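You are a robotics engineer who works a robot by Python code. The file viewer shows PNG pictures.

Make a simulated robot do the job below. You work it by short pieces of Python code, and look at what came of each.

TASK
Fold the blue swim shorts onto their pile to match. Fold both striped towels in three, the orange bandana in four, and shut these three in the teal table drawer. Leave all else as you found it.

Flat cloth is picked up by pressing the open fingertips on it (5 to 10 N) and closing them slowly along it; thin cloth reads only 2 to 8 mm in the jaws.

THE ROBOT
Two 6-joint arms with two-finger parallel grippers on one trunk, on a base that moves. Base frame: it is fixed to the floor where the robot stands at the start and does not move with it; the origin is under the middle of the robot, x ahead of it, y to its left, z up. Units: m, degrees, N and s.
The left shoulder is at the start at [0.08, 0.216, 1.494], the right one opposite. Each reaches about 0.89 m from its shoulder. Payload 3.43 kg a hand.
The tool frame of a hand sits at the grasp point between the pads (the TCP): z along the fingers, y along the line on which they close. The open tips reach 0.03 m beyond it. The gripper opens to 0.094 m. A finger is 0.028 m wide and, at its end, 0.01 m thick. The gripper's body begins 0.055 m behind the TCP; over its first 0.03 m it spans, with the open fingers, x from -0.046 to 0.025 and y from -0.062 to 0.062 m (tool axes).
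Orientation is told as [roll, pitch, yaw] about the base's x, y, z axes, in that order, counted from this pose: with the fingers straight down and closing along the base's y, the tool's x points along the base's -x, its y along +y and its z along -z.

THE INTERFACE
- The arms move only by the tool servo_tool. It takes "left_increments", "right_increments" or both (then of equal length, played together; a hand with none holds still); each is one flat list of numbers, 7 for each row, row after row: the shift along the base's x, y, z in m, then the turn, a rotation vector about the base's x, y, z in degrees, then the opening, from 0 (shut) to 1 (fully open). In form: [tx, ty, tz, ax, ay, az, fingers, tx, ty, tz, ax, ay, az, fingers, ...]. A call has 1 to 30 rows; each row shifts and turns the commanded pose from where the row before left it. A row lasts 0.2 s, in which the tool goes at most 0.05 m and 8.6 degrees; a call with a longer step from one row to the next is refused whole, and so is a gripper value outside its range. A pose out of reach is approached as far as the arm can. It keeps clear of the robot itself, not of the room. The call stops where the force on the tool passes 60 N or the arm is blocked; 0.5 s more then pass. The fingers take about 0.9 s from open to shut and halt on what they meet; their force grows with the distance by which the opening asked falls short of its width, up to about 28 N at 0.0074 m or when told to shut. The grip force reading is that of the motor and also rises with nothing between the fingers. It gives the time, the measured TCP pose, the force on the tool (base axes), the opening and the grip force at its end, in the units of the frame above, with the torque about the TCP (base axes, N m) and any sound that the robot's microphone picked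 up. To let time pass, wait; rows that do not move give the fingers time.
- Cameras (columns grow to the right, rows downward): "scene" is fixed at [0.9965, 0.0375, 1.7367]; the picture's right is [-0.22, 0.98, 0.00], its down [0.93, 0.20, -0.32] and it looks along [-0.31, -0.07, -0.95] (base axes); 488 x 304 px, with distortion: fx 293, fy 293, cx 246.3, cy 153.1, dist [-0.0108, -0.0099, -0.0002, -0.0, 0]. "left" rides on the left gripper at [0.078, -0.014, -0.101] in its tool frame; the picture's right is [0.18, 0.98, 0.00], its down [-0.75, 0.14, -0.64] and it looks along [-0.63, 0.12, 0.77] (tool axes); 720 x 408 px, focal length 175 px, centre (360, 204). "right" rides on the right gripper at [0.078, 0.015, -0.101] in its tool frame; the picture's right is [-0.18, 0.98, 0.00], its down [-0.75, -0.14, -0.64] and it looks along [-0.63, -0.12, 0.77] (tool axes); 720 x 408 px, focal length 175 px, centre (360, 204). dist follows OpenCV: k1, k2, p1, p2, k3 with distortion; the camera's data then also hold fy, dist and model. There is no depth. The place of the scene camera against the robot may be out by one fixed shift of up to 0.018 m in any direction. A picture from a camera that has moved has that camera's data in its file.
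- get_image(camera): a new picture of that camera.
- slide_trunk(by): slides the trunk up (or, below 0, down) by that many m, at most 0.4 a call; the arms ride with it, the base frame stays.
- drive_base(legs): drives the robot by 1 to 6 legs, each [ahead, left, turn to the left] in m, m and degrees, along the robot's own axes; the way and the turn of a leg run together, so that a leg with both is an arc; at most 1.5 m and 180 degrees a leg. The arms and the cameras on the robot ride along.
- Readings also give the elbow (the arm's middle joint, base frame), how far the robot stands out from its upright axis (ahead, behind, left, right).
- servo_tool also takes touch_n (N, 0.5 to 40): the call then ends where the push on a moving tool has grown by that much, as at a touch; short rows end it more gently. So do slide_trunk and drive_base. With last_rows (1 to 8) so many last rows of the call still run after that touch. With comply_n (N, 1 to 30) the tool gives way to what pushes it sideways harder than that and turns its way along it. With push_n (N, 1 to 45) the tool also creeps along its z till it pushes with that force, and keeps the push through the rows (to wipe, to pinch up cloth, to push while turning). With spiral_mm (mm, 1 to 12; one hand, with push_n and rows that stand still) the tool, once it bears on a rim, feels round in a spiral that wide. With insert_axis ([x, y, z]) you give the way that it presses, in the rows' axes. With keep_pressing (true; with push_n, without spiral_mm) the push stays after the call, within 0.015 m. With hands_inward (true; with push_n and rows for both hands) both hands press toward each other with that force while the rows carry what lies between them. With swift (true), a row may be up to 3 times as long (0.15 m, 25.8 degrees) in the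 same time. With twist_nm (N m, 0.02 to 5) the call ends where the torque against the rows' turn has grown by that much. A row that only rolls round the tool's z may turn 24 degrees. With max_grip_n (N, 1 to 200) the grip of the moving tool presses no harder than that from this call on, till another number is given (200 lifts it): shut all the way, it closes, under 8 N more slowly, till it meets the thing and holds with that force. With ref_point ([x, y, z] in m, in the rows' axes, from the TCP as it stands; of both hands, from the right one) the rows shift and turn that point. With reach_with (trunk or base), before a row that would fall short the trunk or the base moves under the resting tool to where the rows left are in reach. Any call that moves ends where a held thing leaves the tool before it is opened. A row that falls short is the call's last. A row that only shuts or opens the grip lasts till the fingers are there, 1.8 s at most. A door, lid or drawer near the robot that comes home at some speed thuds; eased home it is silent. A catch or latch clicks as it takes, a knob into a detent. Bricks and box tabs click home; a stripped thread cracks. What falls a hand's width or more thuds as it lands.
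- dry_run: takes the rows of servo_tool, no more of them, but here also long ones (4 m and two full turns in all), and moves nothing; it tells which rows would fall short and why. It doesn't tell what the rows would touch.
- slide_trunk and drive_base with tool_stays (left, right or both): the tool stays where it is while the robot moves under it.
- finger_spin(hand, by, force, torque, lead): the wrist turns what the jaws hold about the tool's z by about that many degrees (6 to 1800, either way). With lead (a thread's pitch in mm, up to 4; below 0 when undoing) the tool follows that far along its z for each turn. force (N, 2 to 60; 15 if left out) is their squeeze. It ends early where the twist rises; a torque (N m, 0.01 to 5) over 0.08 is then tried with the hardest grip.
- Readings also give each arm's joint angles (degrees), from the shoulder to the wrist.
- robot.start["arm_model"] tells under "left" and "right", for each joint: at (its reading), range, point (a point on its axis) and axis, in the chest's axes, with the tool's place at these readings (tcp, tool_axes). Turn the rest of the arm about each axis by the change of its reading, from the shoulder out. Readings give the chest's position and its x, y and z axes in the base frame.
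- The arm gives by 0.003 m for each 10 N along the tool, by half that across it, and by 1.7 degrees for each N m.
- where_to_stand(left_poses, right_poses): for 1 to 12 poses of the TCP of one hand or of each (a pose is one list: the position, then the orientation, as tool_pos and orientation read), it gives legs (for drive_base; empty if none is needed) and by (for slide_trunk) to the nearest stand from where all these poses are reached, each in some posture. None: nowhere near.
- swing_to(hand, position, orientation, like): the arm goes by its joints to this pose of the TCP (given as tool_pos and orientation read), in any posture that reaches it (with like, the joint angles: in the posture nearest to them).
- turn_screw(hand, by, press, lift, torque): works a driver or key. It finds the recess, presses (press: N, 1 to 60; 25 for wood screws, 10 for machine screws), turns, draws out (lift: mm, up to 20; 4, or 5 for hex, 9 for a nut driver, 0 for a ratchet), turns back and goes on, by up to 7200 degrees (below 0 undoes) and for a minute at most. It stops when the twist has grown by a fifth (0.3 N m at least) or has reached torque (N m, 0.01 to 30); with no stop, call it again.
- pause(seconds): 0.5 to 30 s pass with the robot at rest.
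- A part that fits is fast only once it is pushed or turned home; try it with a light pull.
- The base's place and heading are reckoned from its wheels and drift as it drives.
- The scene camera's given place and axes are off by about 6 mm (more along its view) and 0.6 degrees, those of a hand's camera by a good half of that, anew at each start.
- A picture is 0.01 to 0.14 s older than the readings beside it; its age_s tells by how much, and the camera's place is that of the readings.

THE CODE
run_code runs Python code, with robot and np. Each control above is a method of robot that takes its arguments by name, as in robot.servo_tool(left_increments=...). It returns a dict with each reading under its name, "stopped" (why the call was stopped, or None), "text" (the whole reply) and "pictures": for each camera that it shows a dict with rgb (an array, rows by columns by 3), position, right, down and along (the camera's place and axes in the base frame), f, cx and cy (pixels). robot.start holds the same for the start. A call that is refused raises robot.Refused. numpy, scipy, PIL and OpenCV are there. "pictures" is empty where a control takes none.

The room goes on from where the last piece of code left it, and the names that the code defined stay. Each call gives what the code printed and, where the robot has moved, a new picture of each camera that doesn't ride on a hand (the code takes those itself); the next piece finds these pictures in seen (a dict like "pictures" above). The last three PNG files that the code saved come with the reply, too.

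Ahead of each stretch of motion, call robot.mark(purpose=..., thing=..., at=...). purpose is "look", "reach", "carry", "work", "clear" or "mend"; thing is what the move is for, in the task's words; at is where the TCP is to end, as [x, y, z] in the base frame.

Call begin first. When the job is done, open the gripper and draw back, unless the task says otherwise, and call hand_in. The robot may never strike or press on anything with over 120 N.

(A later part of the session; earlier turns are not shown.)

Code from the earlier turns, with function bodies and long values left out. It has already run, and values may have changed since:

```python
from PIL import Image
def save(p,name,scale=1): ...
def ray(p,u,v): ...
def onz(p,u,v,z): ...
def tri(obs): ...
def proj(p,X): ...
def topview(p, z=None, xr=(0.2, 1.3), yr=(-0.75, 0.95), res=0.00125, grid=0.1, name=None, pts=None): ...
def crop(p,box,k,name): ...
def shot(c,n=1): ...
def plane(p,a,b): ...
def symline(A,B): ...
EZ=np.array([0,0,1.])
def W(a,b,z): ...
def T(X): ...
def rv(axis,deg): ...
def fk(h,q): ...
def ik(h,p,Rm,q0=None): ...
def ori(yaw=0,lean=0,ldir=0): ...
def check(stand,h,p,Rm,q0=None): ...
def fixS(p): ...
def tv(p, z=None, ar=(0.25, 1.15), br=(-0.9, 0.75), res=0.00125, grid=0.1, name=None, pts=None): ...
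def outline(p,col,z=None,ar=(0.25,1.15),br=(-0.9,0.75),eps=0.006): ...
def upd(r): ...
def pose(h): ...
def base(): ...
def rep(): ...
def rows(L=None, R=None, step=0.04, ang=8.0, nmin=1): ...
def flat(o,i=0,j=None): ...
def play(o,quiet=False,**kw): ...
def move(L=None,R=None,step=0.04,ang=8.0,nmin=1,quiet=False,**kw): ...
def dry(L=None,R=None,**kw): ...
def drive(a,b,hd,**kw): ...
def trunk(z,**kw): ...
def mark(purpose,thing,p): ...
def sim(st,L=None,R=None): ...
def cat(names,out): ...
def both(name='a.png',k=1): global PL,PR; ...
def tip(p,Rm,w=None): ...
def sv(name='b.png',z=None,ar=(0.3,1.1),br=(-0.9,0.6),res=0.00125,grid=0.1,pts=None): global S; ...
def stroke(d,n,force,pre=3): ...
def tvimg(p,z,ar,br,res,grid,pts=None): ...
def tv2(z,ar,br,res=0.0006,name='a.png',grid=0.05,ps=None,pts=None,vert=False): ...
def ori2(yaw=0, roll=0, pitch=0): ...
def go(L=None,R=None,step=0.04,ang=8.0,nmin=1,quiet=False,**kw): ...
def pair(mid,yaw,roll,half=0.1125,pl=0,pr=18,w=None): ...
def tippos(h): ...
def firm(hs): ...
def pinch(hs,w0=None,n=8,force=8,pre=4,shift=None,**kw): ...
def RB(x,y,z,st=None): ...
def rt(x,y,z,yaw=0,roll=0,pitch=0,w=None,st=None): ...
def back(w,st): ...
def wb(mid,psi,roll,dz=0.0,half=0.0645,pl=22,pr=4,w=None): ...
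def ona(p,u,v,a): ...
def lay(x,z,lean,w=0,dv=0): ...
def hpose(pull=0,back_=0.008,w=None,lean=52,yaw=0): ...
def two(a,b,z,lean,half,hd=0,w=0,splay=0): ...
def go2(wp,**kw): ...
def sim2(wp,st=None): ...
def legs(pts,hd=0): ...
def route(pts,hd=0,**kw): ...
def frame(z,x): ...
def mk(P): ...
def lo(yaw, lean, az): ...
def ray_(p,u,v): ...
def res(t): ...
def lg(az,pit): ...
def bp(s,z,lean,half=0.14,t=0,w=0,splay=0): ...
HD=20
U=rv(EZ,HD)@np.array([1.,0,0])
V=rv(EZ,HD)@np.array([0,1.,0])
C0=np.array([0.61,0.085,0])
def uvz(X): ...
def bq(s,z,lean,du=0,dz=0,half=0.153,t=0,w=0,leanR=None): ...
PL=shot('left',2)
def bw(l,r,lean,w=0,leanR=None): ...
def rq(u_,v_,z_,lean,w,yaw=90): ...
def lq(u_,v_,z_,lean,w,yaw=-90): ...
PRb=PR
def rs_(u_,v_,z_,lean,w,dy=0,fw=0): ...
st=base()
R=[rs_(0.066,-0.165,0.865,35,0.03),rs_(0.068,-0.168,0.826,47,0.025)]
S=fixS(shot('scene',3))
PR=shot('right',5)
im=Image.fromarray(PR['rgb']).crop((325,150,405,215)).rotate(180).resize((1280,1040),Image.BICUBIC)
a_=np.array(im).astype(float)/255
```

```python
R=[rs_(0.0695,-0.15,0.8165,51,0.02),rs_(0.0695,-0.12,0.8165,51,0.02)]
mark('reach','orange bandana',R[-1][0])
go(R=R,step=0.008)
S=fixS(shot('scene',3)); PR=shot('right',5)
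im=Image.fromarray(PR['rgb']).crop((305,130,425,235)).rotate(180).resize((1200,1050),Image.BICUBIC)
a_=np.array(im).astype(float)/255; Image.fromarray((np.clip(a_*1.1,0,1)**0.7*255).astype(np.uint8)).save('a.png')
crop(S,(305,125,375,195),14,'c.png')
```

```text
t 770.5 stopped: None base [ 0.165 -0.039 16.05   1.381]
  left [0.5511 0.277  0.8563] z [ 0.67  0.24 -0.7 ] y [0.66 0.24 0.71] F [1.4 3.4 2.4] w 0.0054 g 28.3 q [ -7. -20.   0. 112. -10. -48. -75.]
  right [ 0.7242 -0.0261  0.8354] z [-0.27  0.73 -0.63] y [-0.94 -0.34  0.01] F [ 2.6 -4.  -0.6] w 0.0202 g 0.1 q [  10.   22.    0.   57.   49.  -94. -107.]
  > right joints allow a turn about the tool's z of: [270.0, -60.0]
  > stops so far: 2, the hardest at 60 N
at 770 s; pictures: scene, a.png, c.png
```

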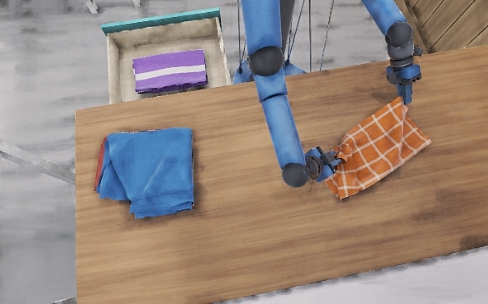

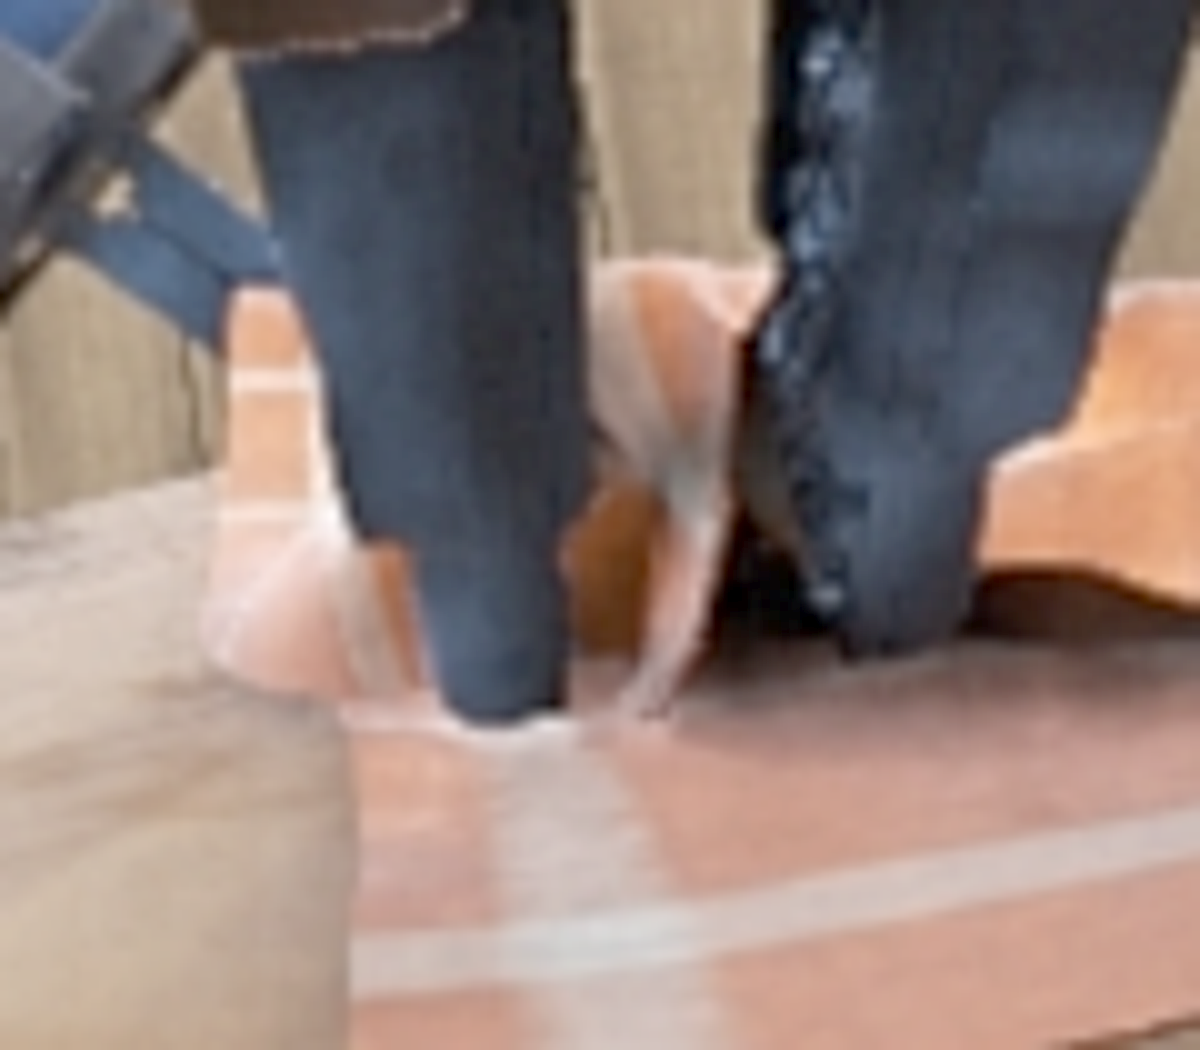

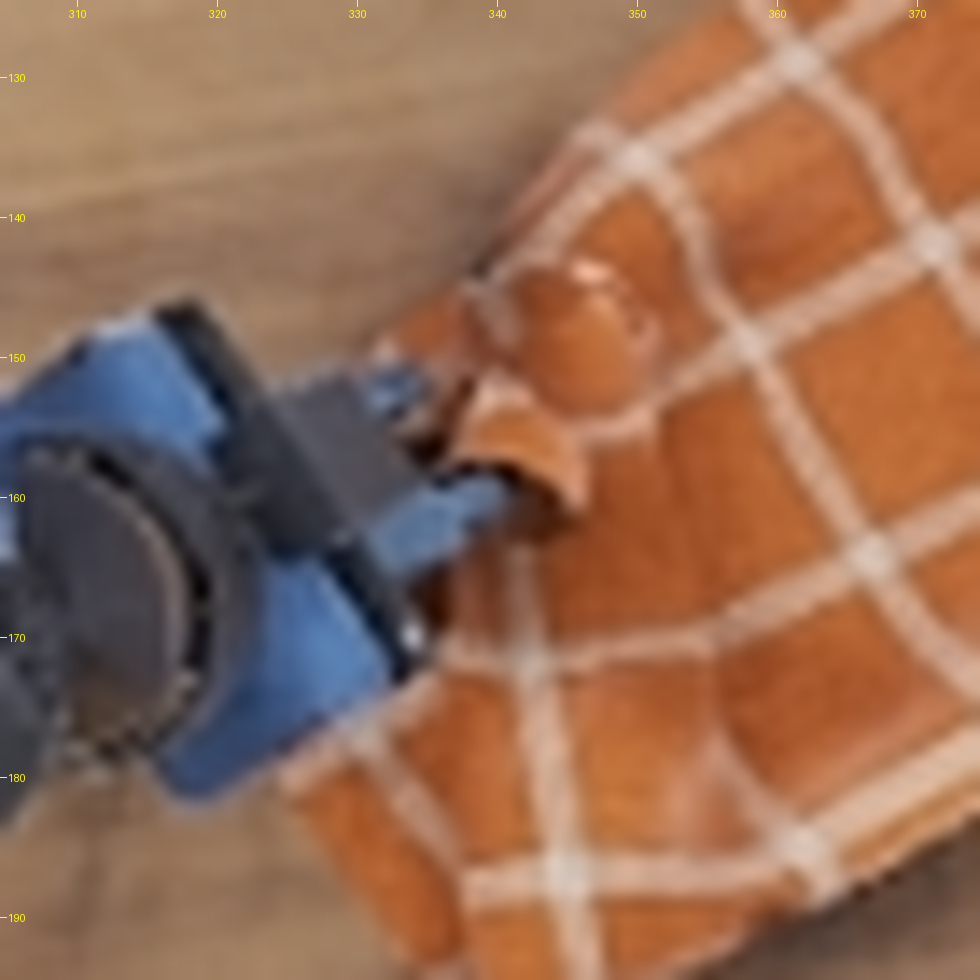

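```python
X=T(onz(PR,360,164,0.8025)); print(uvz(X)); p_,R_r=pose('right'); print(R_r.T@(X-p_))
X,e=tri([(PR,352,201),(S,336.5,157.5)]); print(uvz(T(X)),e,R_r.T@(T(X)-p_))
```

```text
[ 0.069 -0.11   0.802]
[ 0.0044 -0.0002  0.047 ]
[ 0.077 -0.119  0.836] [0.0032, 0.0032] [-0.0155 -0.0078  0.0184]
at 770 s; pictures: none, as the robot has not moved
```

```python
R=[rs_(0.0705,-0.113,0.8155,51,0.012),rs_(0.0705,-0.112,0.8155,51,0)]
go(R=R,step=0.004,nmin=3)
r=upd(robot.pause(seconds=0.8)); rep()
S=fixS(shot('scene',3)); PR=shot('right',5)
im=Image.fromarray(PR['rgb']).crop((305,130,425,235)).rotate(180).resize((1200,1050),Image.BICUBIC)
a_=np.array(im).astype(float)/255; Image.fromarray((np.clip(a_*1.1,0,1)**0.7*255).astype(np.uint8)).save('a.png')
crop(S,(305,125,375,195),14,'c.png')
```

```text
t 772.4 stopped: None base [ 0.165 -0.039 16.05   1.381]
  left [0.5512 0.2769 0.8563] z [ 0.67  0.24 -0.7 ] y [0.66 0.24 0.71] F [1.4 3.2 2.3] w 0.0054 g 28.0 q [ -7. -20.   0. 112. -10. -48. -75.]
  right [ 0.7224 -0.0179  0.8346] z [-0.26  0.73 -0.63] y [-0.94 -0.34  0.  ] F [ 2.7 -2.1  0.2] w 0.0022 g 27.6 q [   9.   22.    0.   57.   49.  -93. -106.]
  > right joints allow a turn about the tool's z of: [270.0, -60.0]
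  > stops so far: 2, the hardest at 60 N
t 773.2 stopped: None base [ 0.165 -0.039 16.05   1.381]
  left [0.5512 0.2769 0.8563] z [ 0.67  0.24 -0.7 ] y [0.66 0.24 0.71] F [1.4 3.4 2.3] w 0.0054 g 27.9 q [ -7. -20.   0. 112. -10. -48. -75.]
  right [ 0.7225 -0.0179  0.8347] z [-0.26  0.73 -0.63] y [-0.94 -0.34  0.  ] F [ 2.7 -2.1  0.2] w 0.0022 g 28.0 q [   9.   22.    0.   57.   49.  -93. -106.]
  > stops so far: 2, the hardest at 60 N
at 773 s; pictures: scene, a.png, c.png
```

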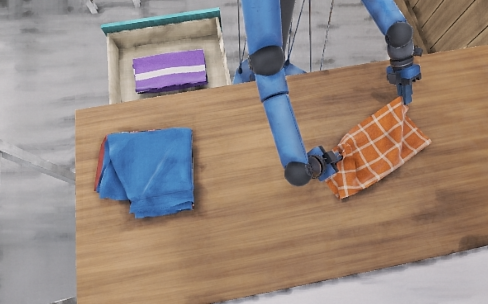

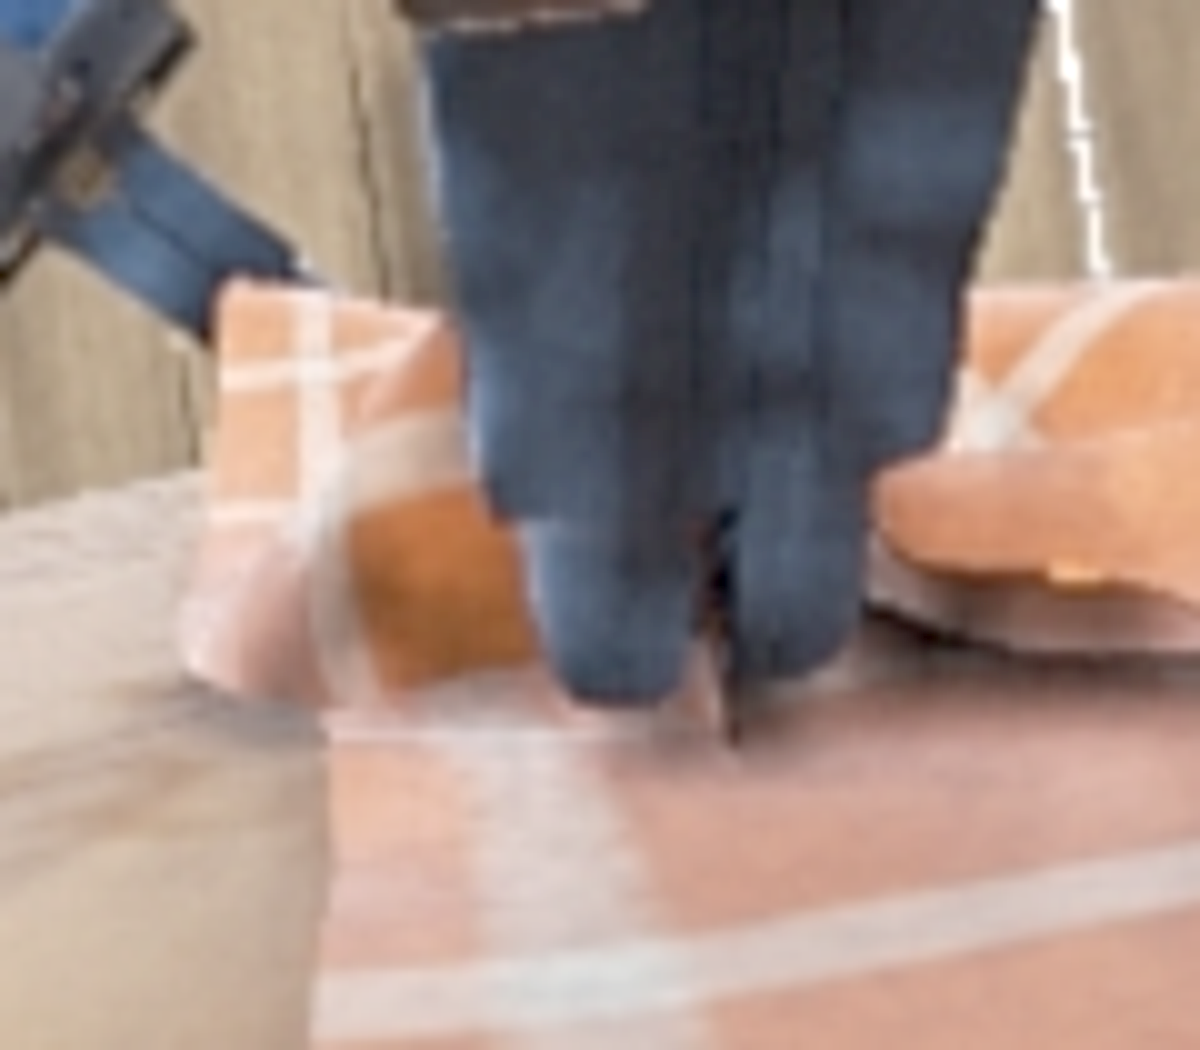

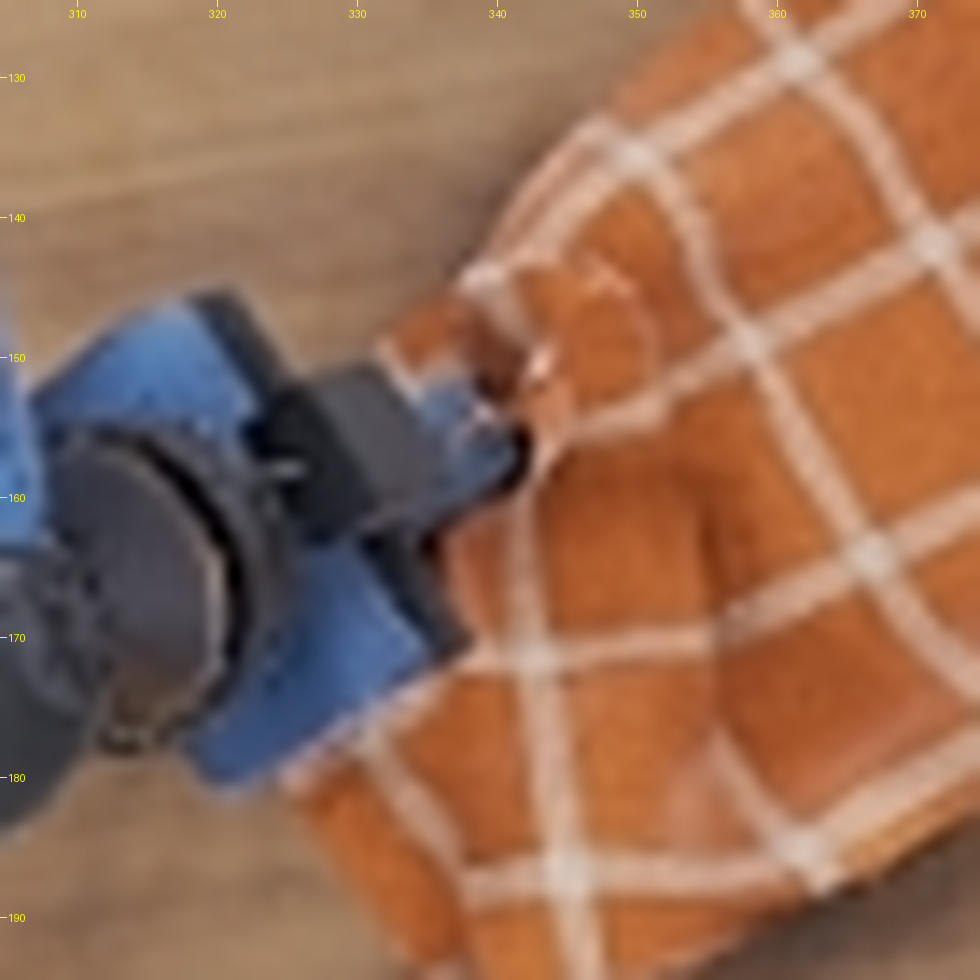

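```python
R=[rs_(0.073,-0.135,0.85,49,0),rs_(0.095,-0.165,0.895,45,0),rs_(0.15,-0.175,0.94,40,0,fw=4),rs_(0.215,-0.173,0.955,36,0,fw=8)]
L=[lq(0.035,0.2,0.842,45,0),lq(0.055,0.198,0.88,43,0),lq(0.10,0.196,0.925,39,0),lq(0.16,0.193,0.957,35,0)]
mark('work','orange bandana',R[-1][0])
go(L,R,step=0.018)
S=fixS(shot('scene',3)); both('a.png',1.4); crop(S,(290,60,480,220),7,'c.png')
```

```text
t 776.7 stopped: None base [ 0.165 -0.039 16.05   1.381]
  left [0.6794 0.3156 0.9817] z [ 0.53  0.2  -0.82] y [0.77 0.28 0.57] F [2.5 1.9 1.4] w 0.0054 g 28.0 q [ -4.  10.   0. 109.  -4. -84. -83.]
  right [ 0.8749 -0.0204  0.9782] z [-0.1   0.59 -0.8 ] y [-0.93 -0.34 -0.14] F [ 0.  -0.7  1. ] w 0.0022 g 27.9 q [   8.   43.    0.   54.   37.  -96. -101.]
  > left joints allow a turn about the tool's z of: [80.0, -250.0]
  > right joints allow a turn about the tool's z of: [270.0, -70.0]
  > stops so far: 2, the hardest at 60 N
at 777 s; pictures: scene, a.png, c.png
```

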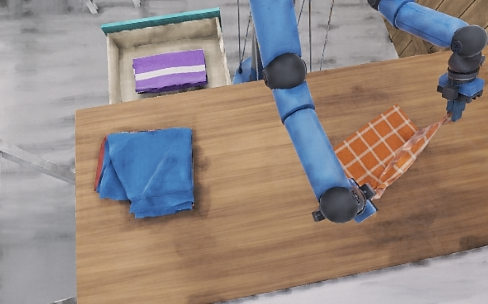

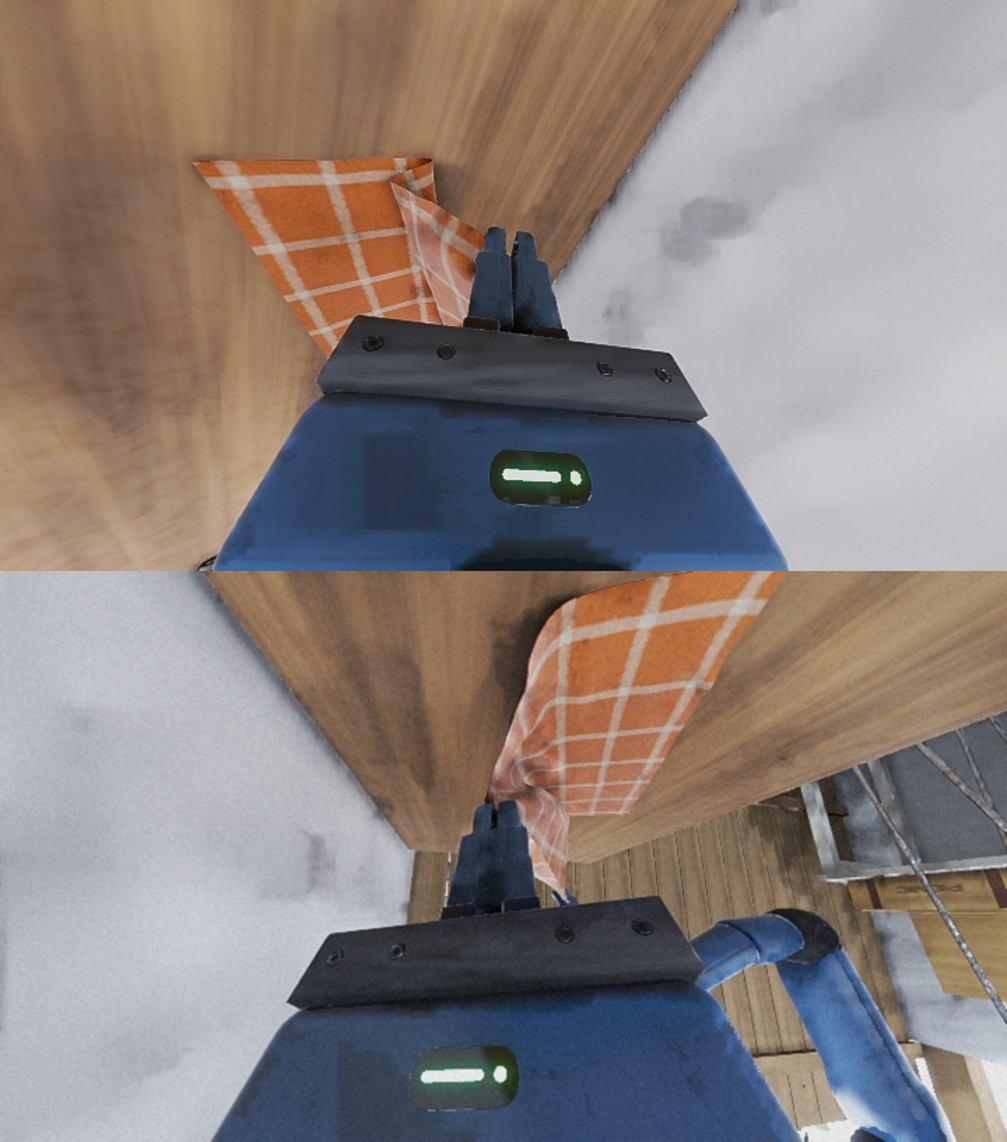

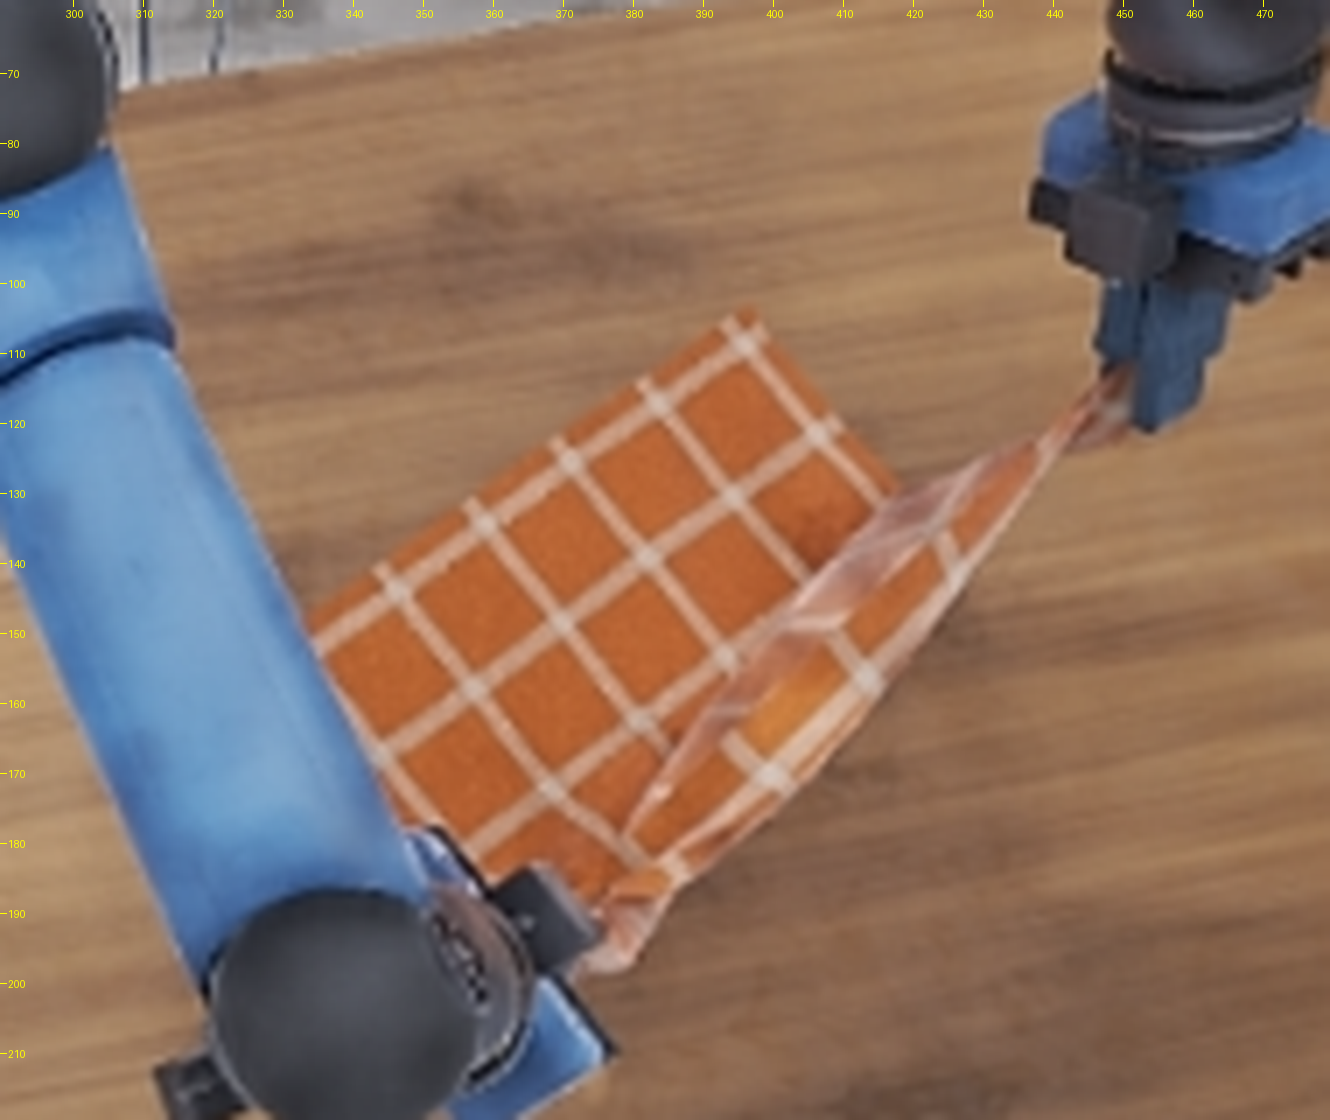

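```python
print(uvz(T(onz(PL,192/1.4,162/1.4,0.802))))
R=[rs_(0.17,-0.174,0.948,39,0,fw=3),rs_(0.115,-0.177,0.92,43,0,fw=-3),rs_(0.075,-0.179,0.875,46,0,fw=-8),rs_(0.06,-0.18,0.835,48,0,fw=-12)]
L=[lq(0.125,0.196,0.945,38,0),lq(0.075,0.199,0.91,41,0),lq(0.04,0.201,0.865,44,0),lq(0.024,0.202,0.826,46,0)]
mark('work','orange bandana',R[-1][0])
go(L,R,step=0.018)
S=fixS(shot('scene',3)); both('a.png',1.4); crop(S,(290,80,450,220),8,'c.png')
```

```text
[0.013 0.193 0.802]
t 780.4 stopped: None base [ 0.165 -0.039 16.05   1.381]
  left [0.5415 0.2752 0.847 ] z [ 0.67  0.24 -0.7 ] y [0.66 0.24 0.72] F [ 3.2 -0.5  3.5] w 0.0054 g 27.9 q [ -7. -21.   0. 111. -11. -45. -75.]
  right [ 0.7368 -0.0838  0.8544] z [-0.38  0.65 -0.66] y [-0.92 -0.33  0.2 ] F [-0.2  0.5  0.2] w 0.0022 g 28.3 q [  15.   28.    0.   52.   43. -105. -102.]
  > left joints allow a turn about the tool's z of: [90.0, -240.0]
  > right joints allow a turn about the tool's z of: [270.0, -70.0]
  > stops so far: 2, the hardest at 60 N
at 780 s; pictures: scene, a.png, c.png
```

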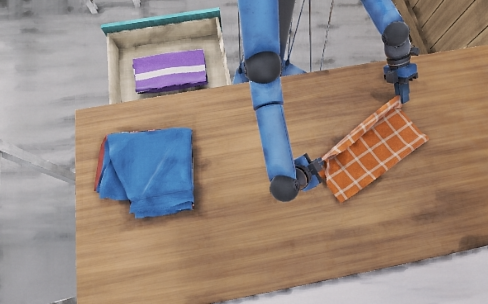

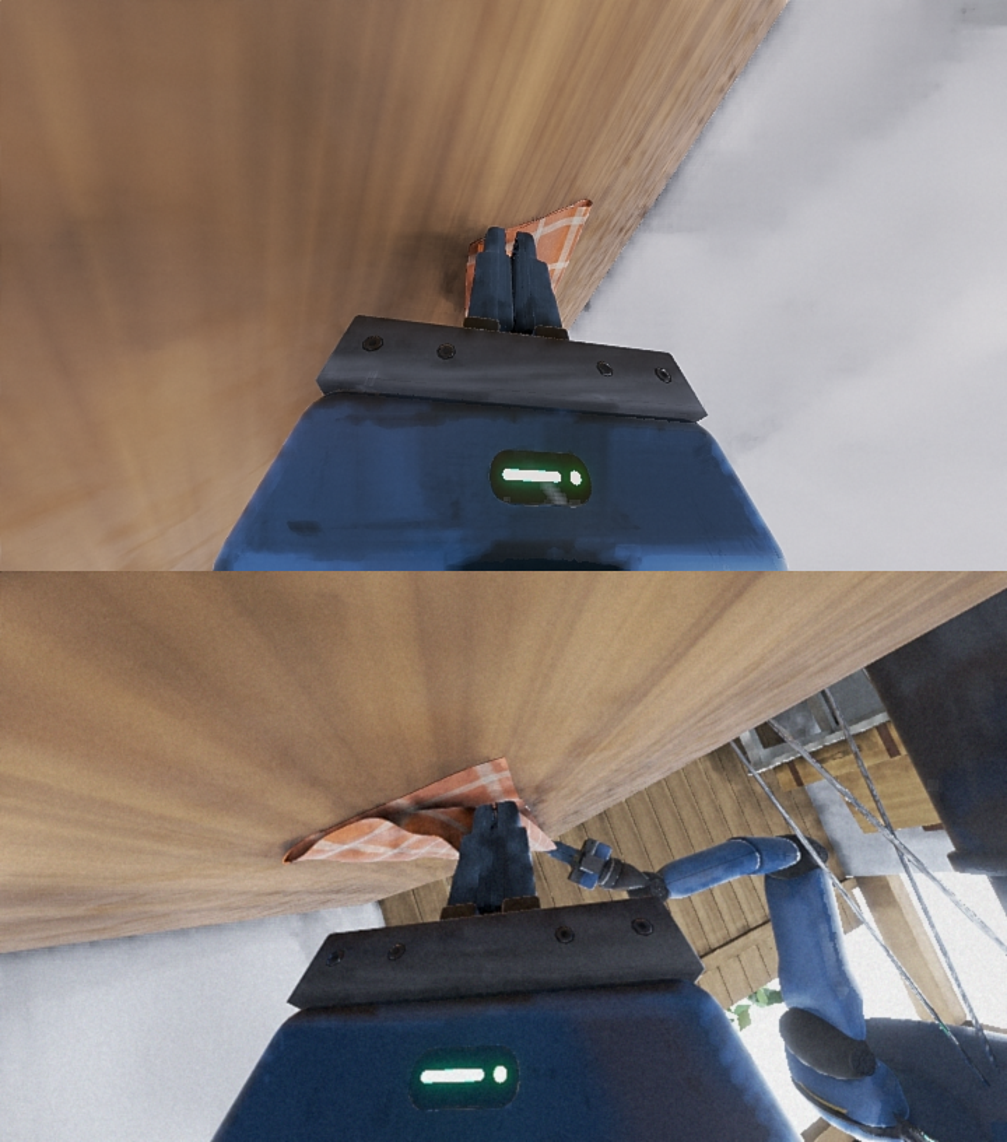

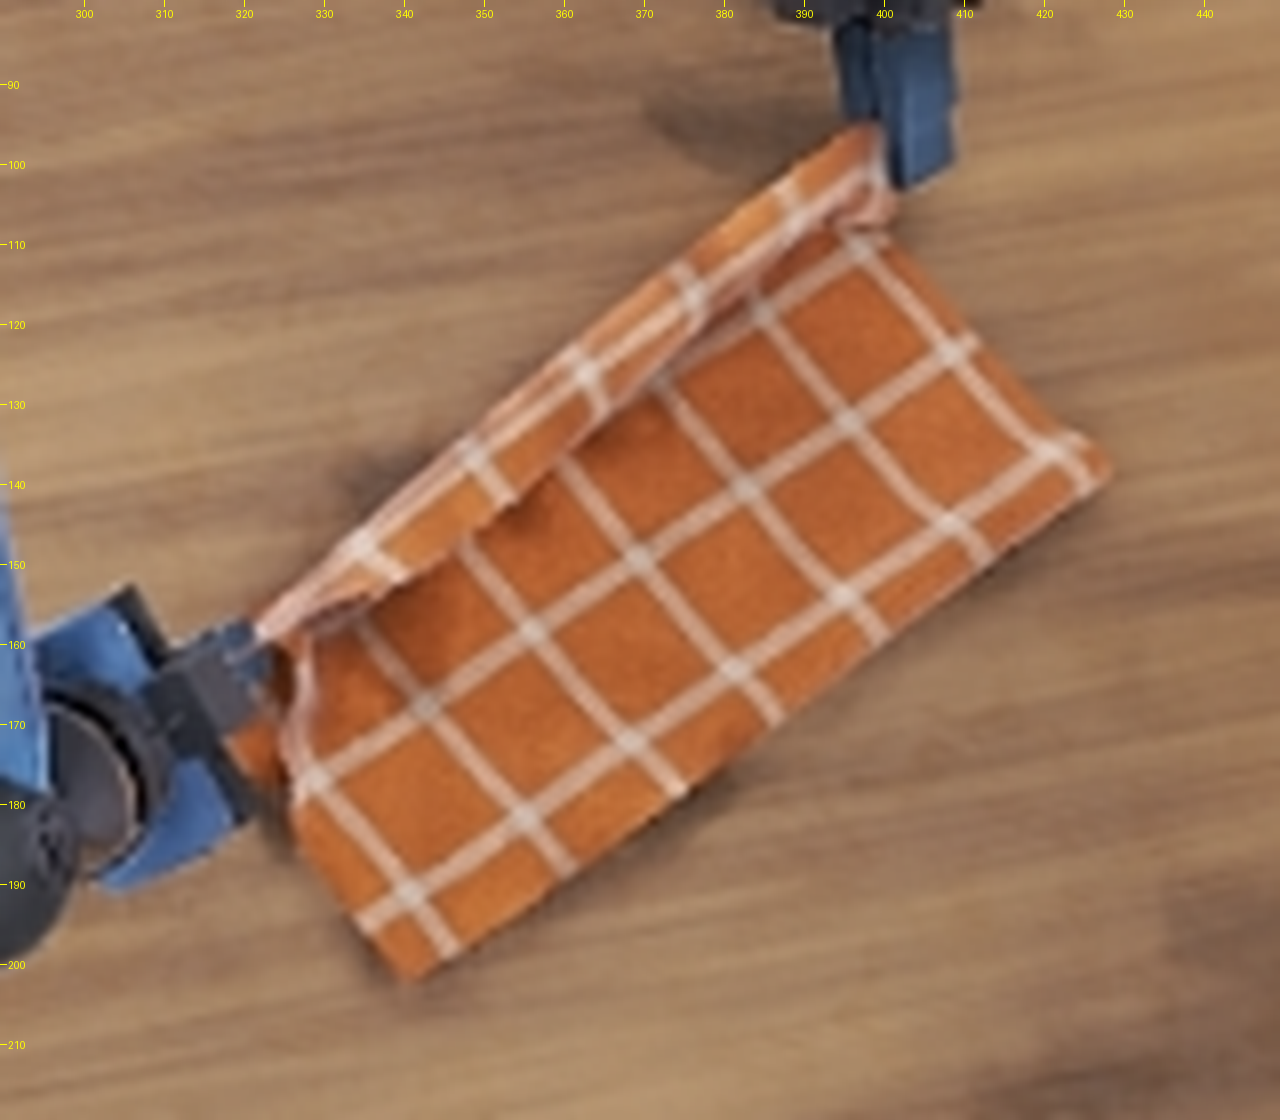

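```python
def rn(u_,v_,z_,lean,w,yaw=10,fw=0): return tip(C0+u_*U+v_*V+z_*EZ,rv(V,-fw)@lo(HD+yaw,lean,HD+90),w)
R=[rn(0.10,-0.179,0.875,47,0,yaw=62,fw=0),rn(0.18,-0.177,0.94,43,0,yaw=38,fw=10),rn(0.255,-0.175,0.975,38,0,yaw=22,fw=18)]
L=[lq(0.07,0.2,0.875,42,0),lq(0.15,0.197,0.945,35,0),lq(0.228,0.195,0.98,30,0)]
Rb=[rn(0.19,-0.177,0.925,44,0,yaw=16,fw=12),rn(0.13,-0.179,0.865,50,0,yaw=12,fw=4),rn(0.095,-0.18,0.833,52,0,yaw=10,fw=0)]
Lb=[lq(0.16,0.197,0.94,35,0),lq(0.095,0.2,0.875,41,0),lq(0.05,0.201,0.832,45,0)]
sim(base(),L+Lb,R+Rb)
mark('mend','orange bandana',R[-1][0])
go(L,R,step=0.022)
S=fixS(shot('scene',3)); both('a.png',1.4); crop(S,(290,60,488,230),7,'c.png')
```

```text
left [0.589 0.29  0.897] [ -5. -11.   0. 114.  -7. -61. -80.] err 0.0 elbow [0.15 0.18 1.02]
left [0.667 0.316 0.97 ] [ -3.   8.   0. 109.  -4. -82. -83.] err 0.0 elbow [0.26 0.21 1.03]
left [0.743 0.341 1.006] [ -2.  24.   0.  94.  -3. -88. -85.] err 0.0 elbow [0.36 0.23 1.07]
left [0.677 0.319 0.965] [ -3.   9.   0. 107.  -4. -81. -84.] err 0.0 elbow [0.27 0.21 1.03]
left [0.612 0.299 0.898] [ -4.  -7.   0. 110.  -6. -62. -81.] err 0.0 elbow [0.17 0.19 1.02]
left [0.568 0.284 0.853] [ -6. -16.   0. 108. -10. -48. -76.] err 0.0 elbow [0.12 0.18 1.02]
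right [ 0.773 -0.07   0.895] [  15.   29.    0.   60.   45. -102.  -76.] err 0.0 elbow [ 0.51 -0.22  1.08]
right [ 0.843 -0.04   0.962] [ 12.  37.   0.  59.  44. -98. -52.] err 0.0 elbow [ 0.55 -0.21  1.11]
right [ 0.909 -0.012  0.997] [  9.  47.   0.  48.  41. -88. -40.] err 0.0 elbow [ 0.59 -0.19  1.16]
right [ 0.852 -0.037  0.946] [ 12.  38.   0.  53.  45. -93. -35.] err 0.0 elbow [ 0.55 -0.21  1.12]
right [ 0.8   -0.061  0.884] [ 15.  35.   0.  46.  48. -95. -34.] err 0.0 elbow [ 0.54 -0.22  1.11]
right [ 0.769 -0.074  0.851] [ 16.  33.   0.  42.  48. -96. -34.] err 0.0 elbow [ 0.53 -0.22  1.1 ]
t 784.6 stopped: None base [ 0.165 -0.039 16.05   1.381]
  left [0.7443 0.3412 1.006 ] z [ 0.47  0.17 -0.86] y [0.81 0.29 0.51] F [3.  1.1 1.1] w 0.0054 g 27.7 q [ -2.  24.   0.  95.  -3. -88. -85.]
  right [ 0.9114 -0.0136  0.9987] z [ 0.02  0.66 -0.75] y [-0.75  0.5   0.43] F [0.3 0.1 0.1] w 0.0022 g 27.7 q [  9.  46.   0.  49.  41. -89. -40.]
  > left joints allow a turn about the tool's z of: [80.0, -250.0]
  > right joints allow a turn about the tool's z of: [210.0, -130.0]
  > stops so far: 2, the hardest at 60 N
at 785 s; pictures: scene, a.png, c.png
```

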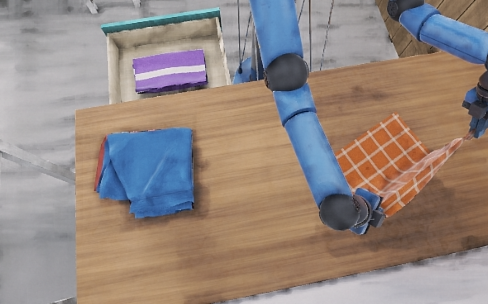

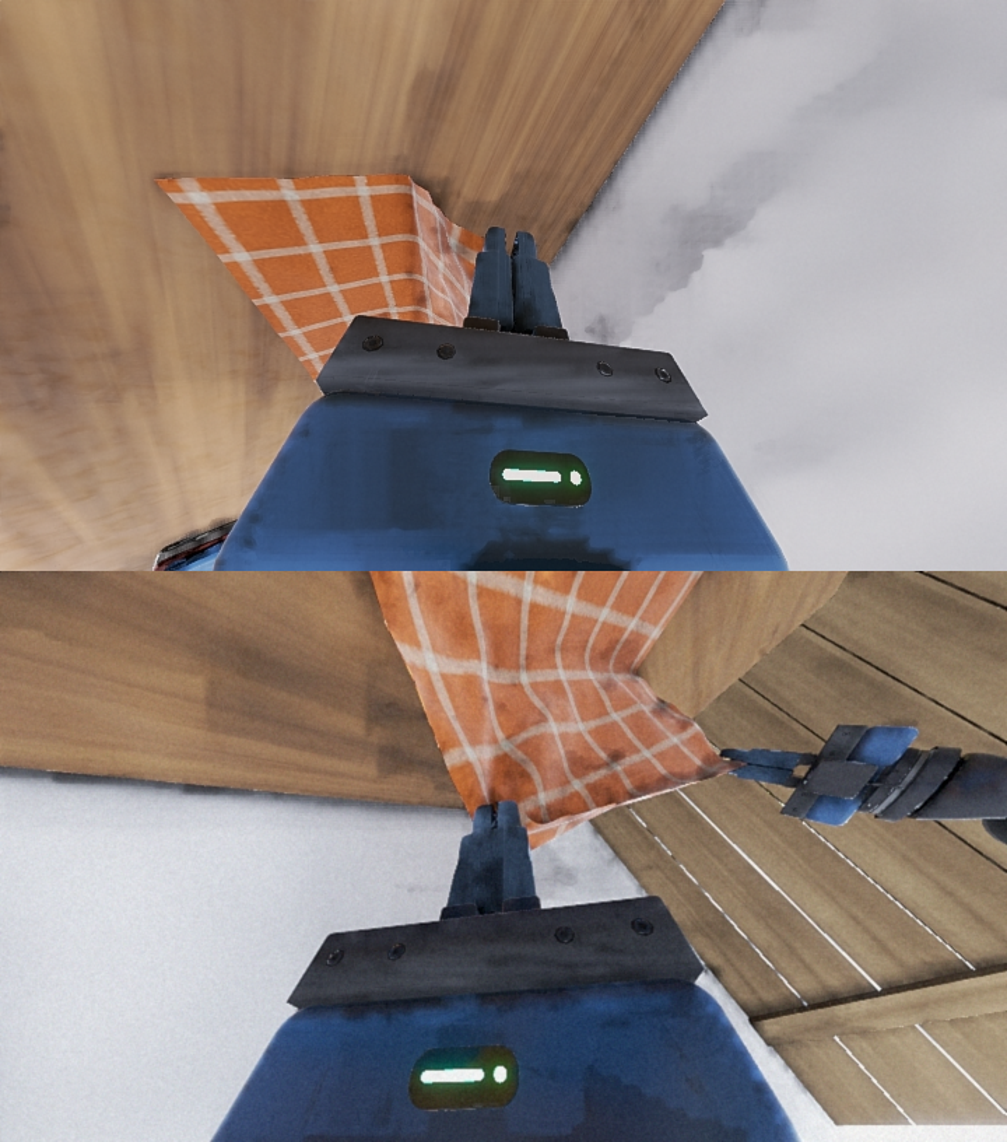

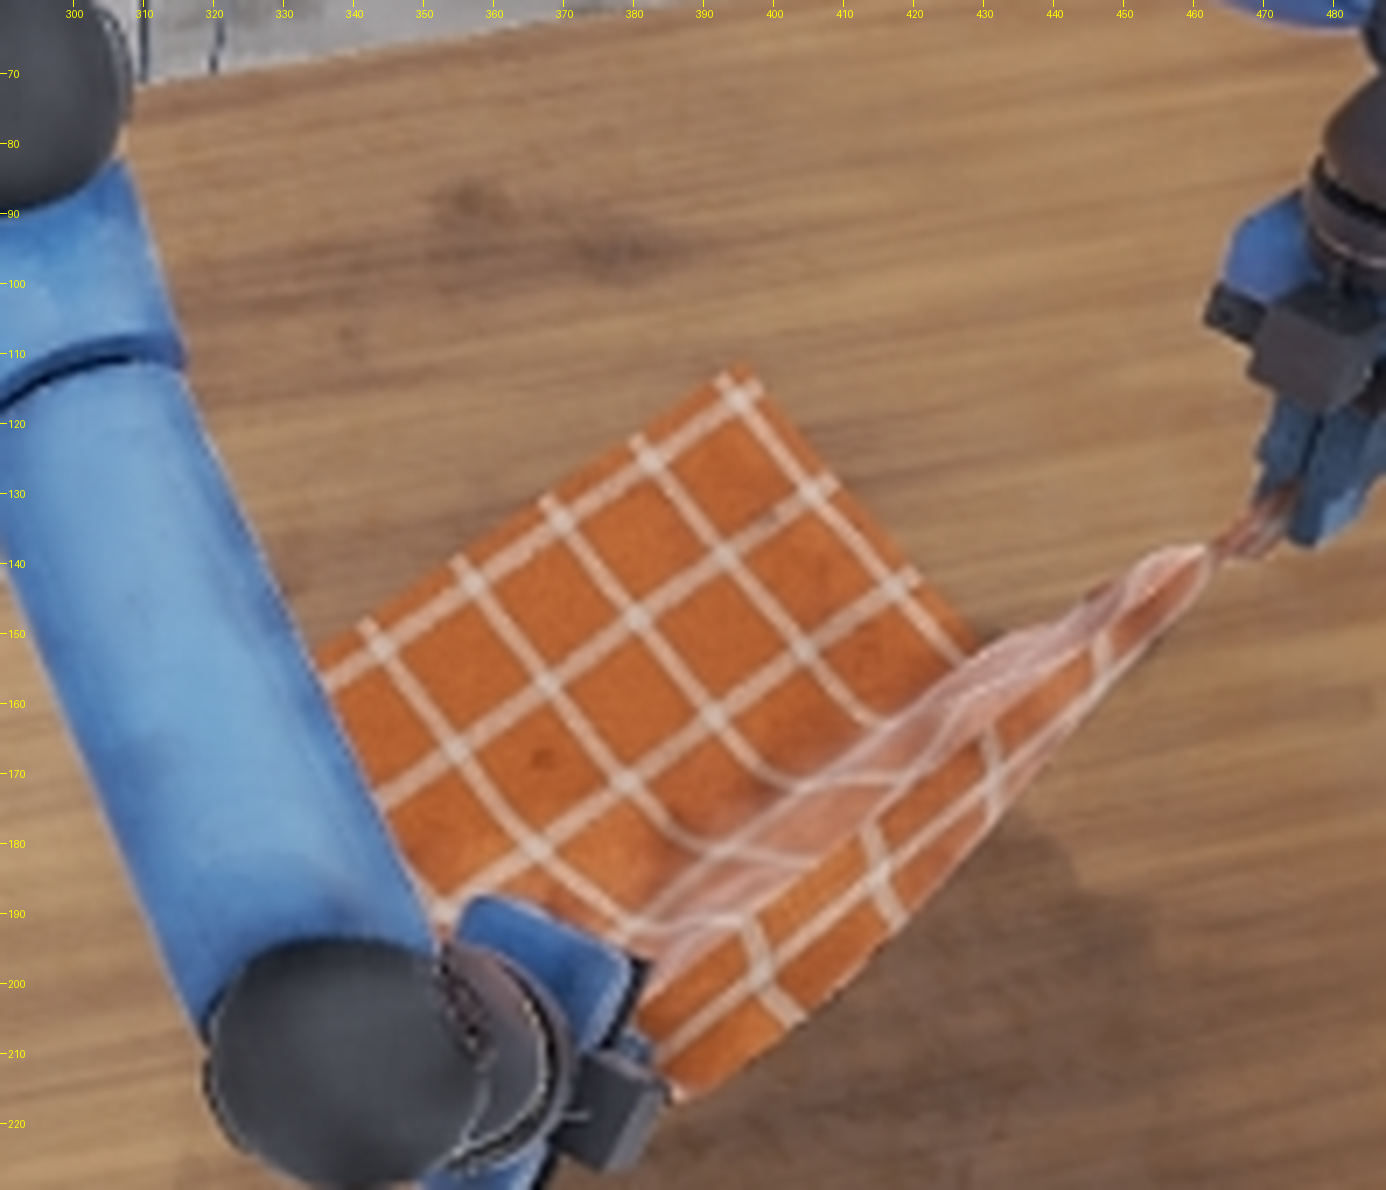

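```python
S=fixS(shot('scene',6)); PR=shot('right',4); PL=shot('left',3)
crop(PR,(240,0,540,240),5,'a.png'); crop(S,(350,180,420,235),16,'c.png')
print('C',uvz(T(onz(PL,155/1.4,180/1.4,0.802))),uvz(T(onz(S,395,111,0.802))))
for u_,v_ in ((395,116.5),(344,152),(418,143),(366.5,181),(428,157)): print((u_,v_),uvz(T(onz(S,u_,v_,0.803))))
print(uvz(tippos('right')),proj(S,W(*tippos('right'))))
for z_ in (0.96,0.98,1.0): print(z_,uvz(T(onz(S,386,217,z_))),proj(PR,onz(S,386,217,z_)), uvz(T(onz(S,398,198.5,z_))),proj(PR,onz(S,398,198.5,z_)))
```

```text
C [0.036 0.171 0.802] [0.035 0.178 0.802]
(395, 116.5) [0.052 0.163 0.803]
(344, 152) [ 0.067 -0.071  0.803]
(418, 143) [0.169 0.168 0.803]
(366.5, 181) [ 0.185 -0.067  0.803]
(428, 157) [0.225 0.164 0.803]
[ 0.257 -0.177  0.976] [375.4245 210.5483]
0.96 [ 0.286 -0.157  0.96 ] [358.2216 179.6239] [ 0.264 -0.098  0.96 ] [403.7068 158.2382]
0.98 [ 0.283 -0.166  0.98 ] [362.2819 194.6528] [ 0.262 -0.109  0.98 ] [409.5011 171.0061]
1.0 [ 0.28  -0.175  1.   ] [367.0269 212.2162] [ 0.259 -0.12   1.   ] [416.2131 185.7962]
at 785 s; pictures: a.png, c.png
```

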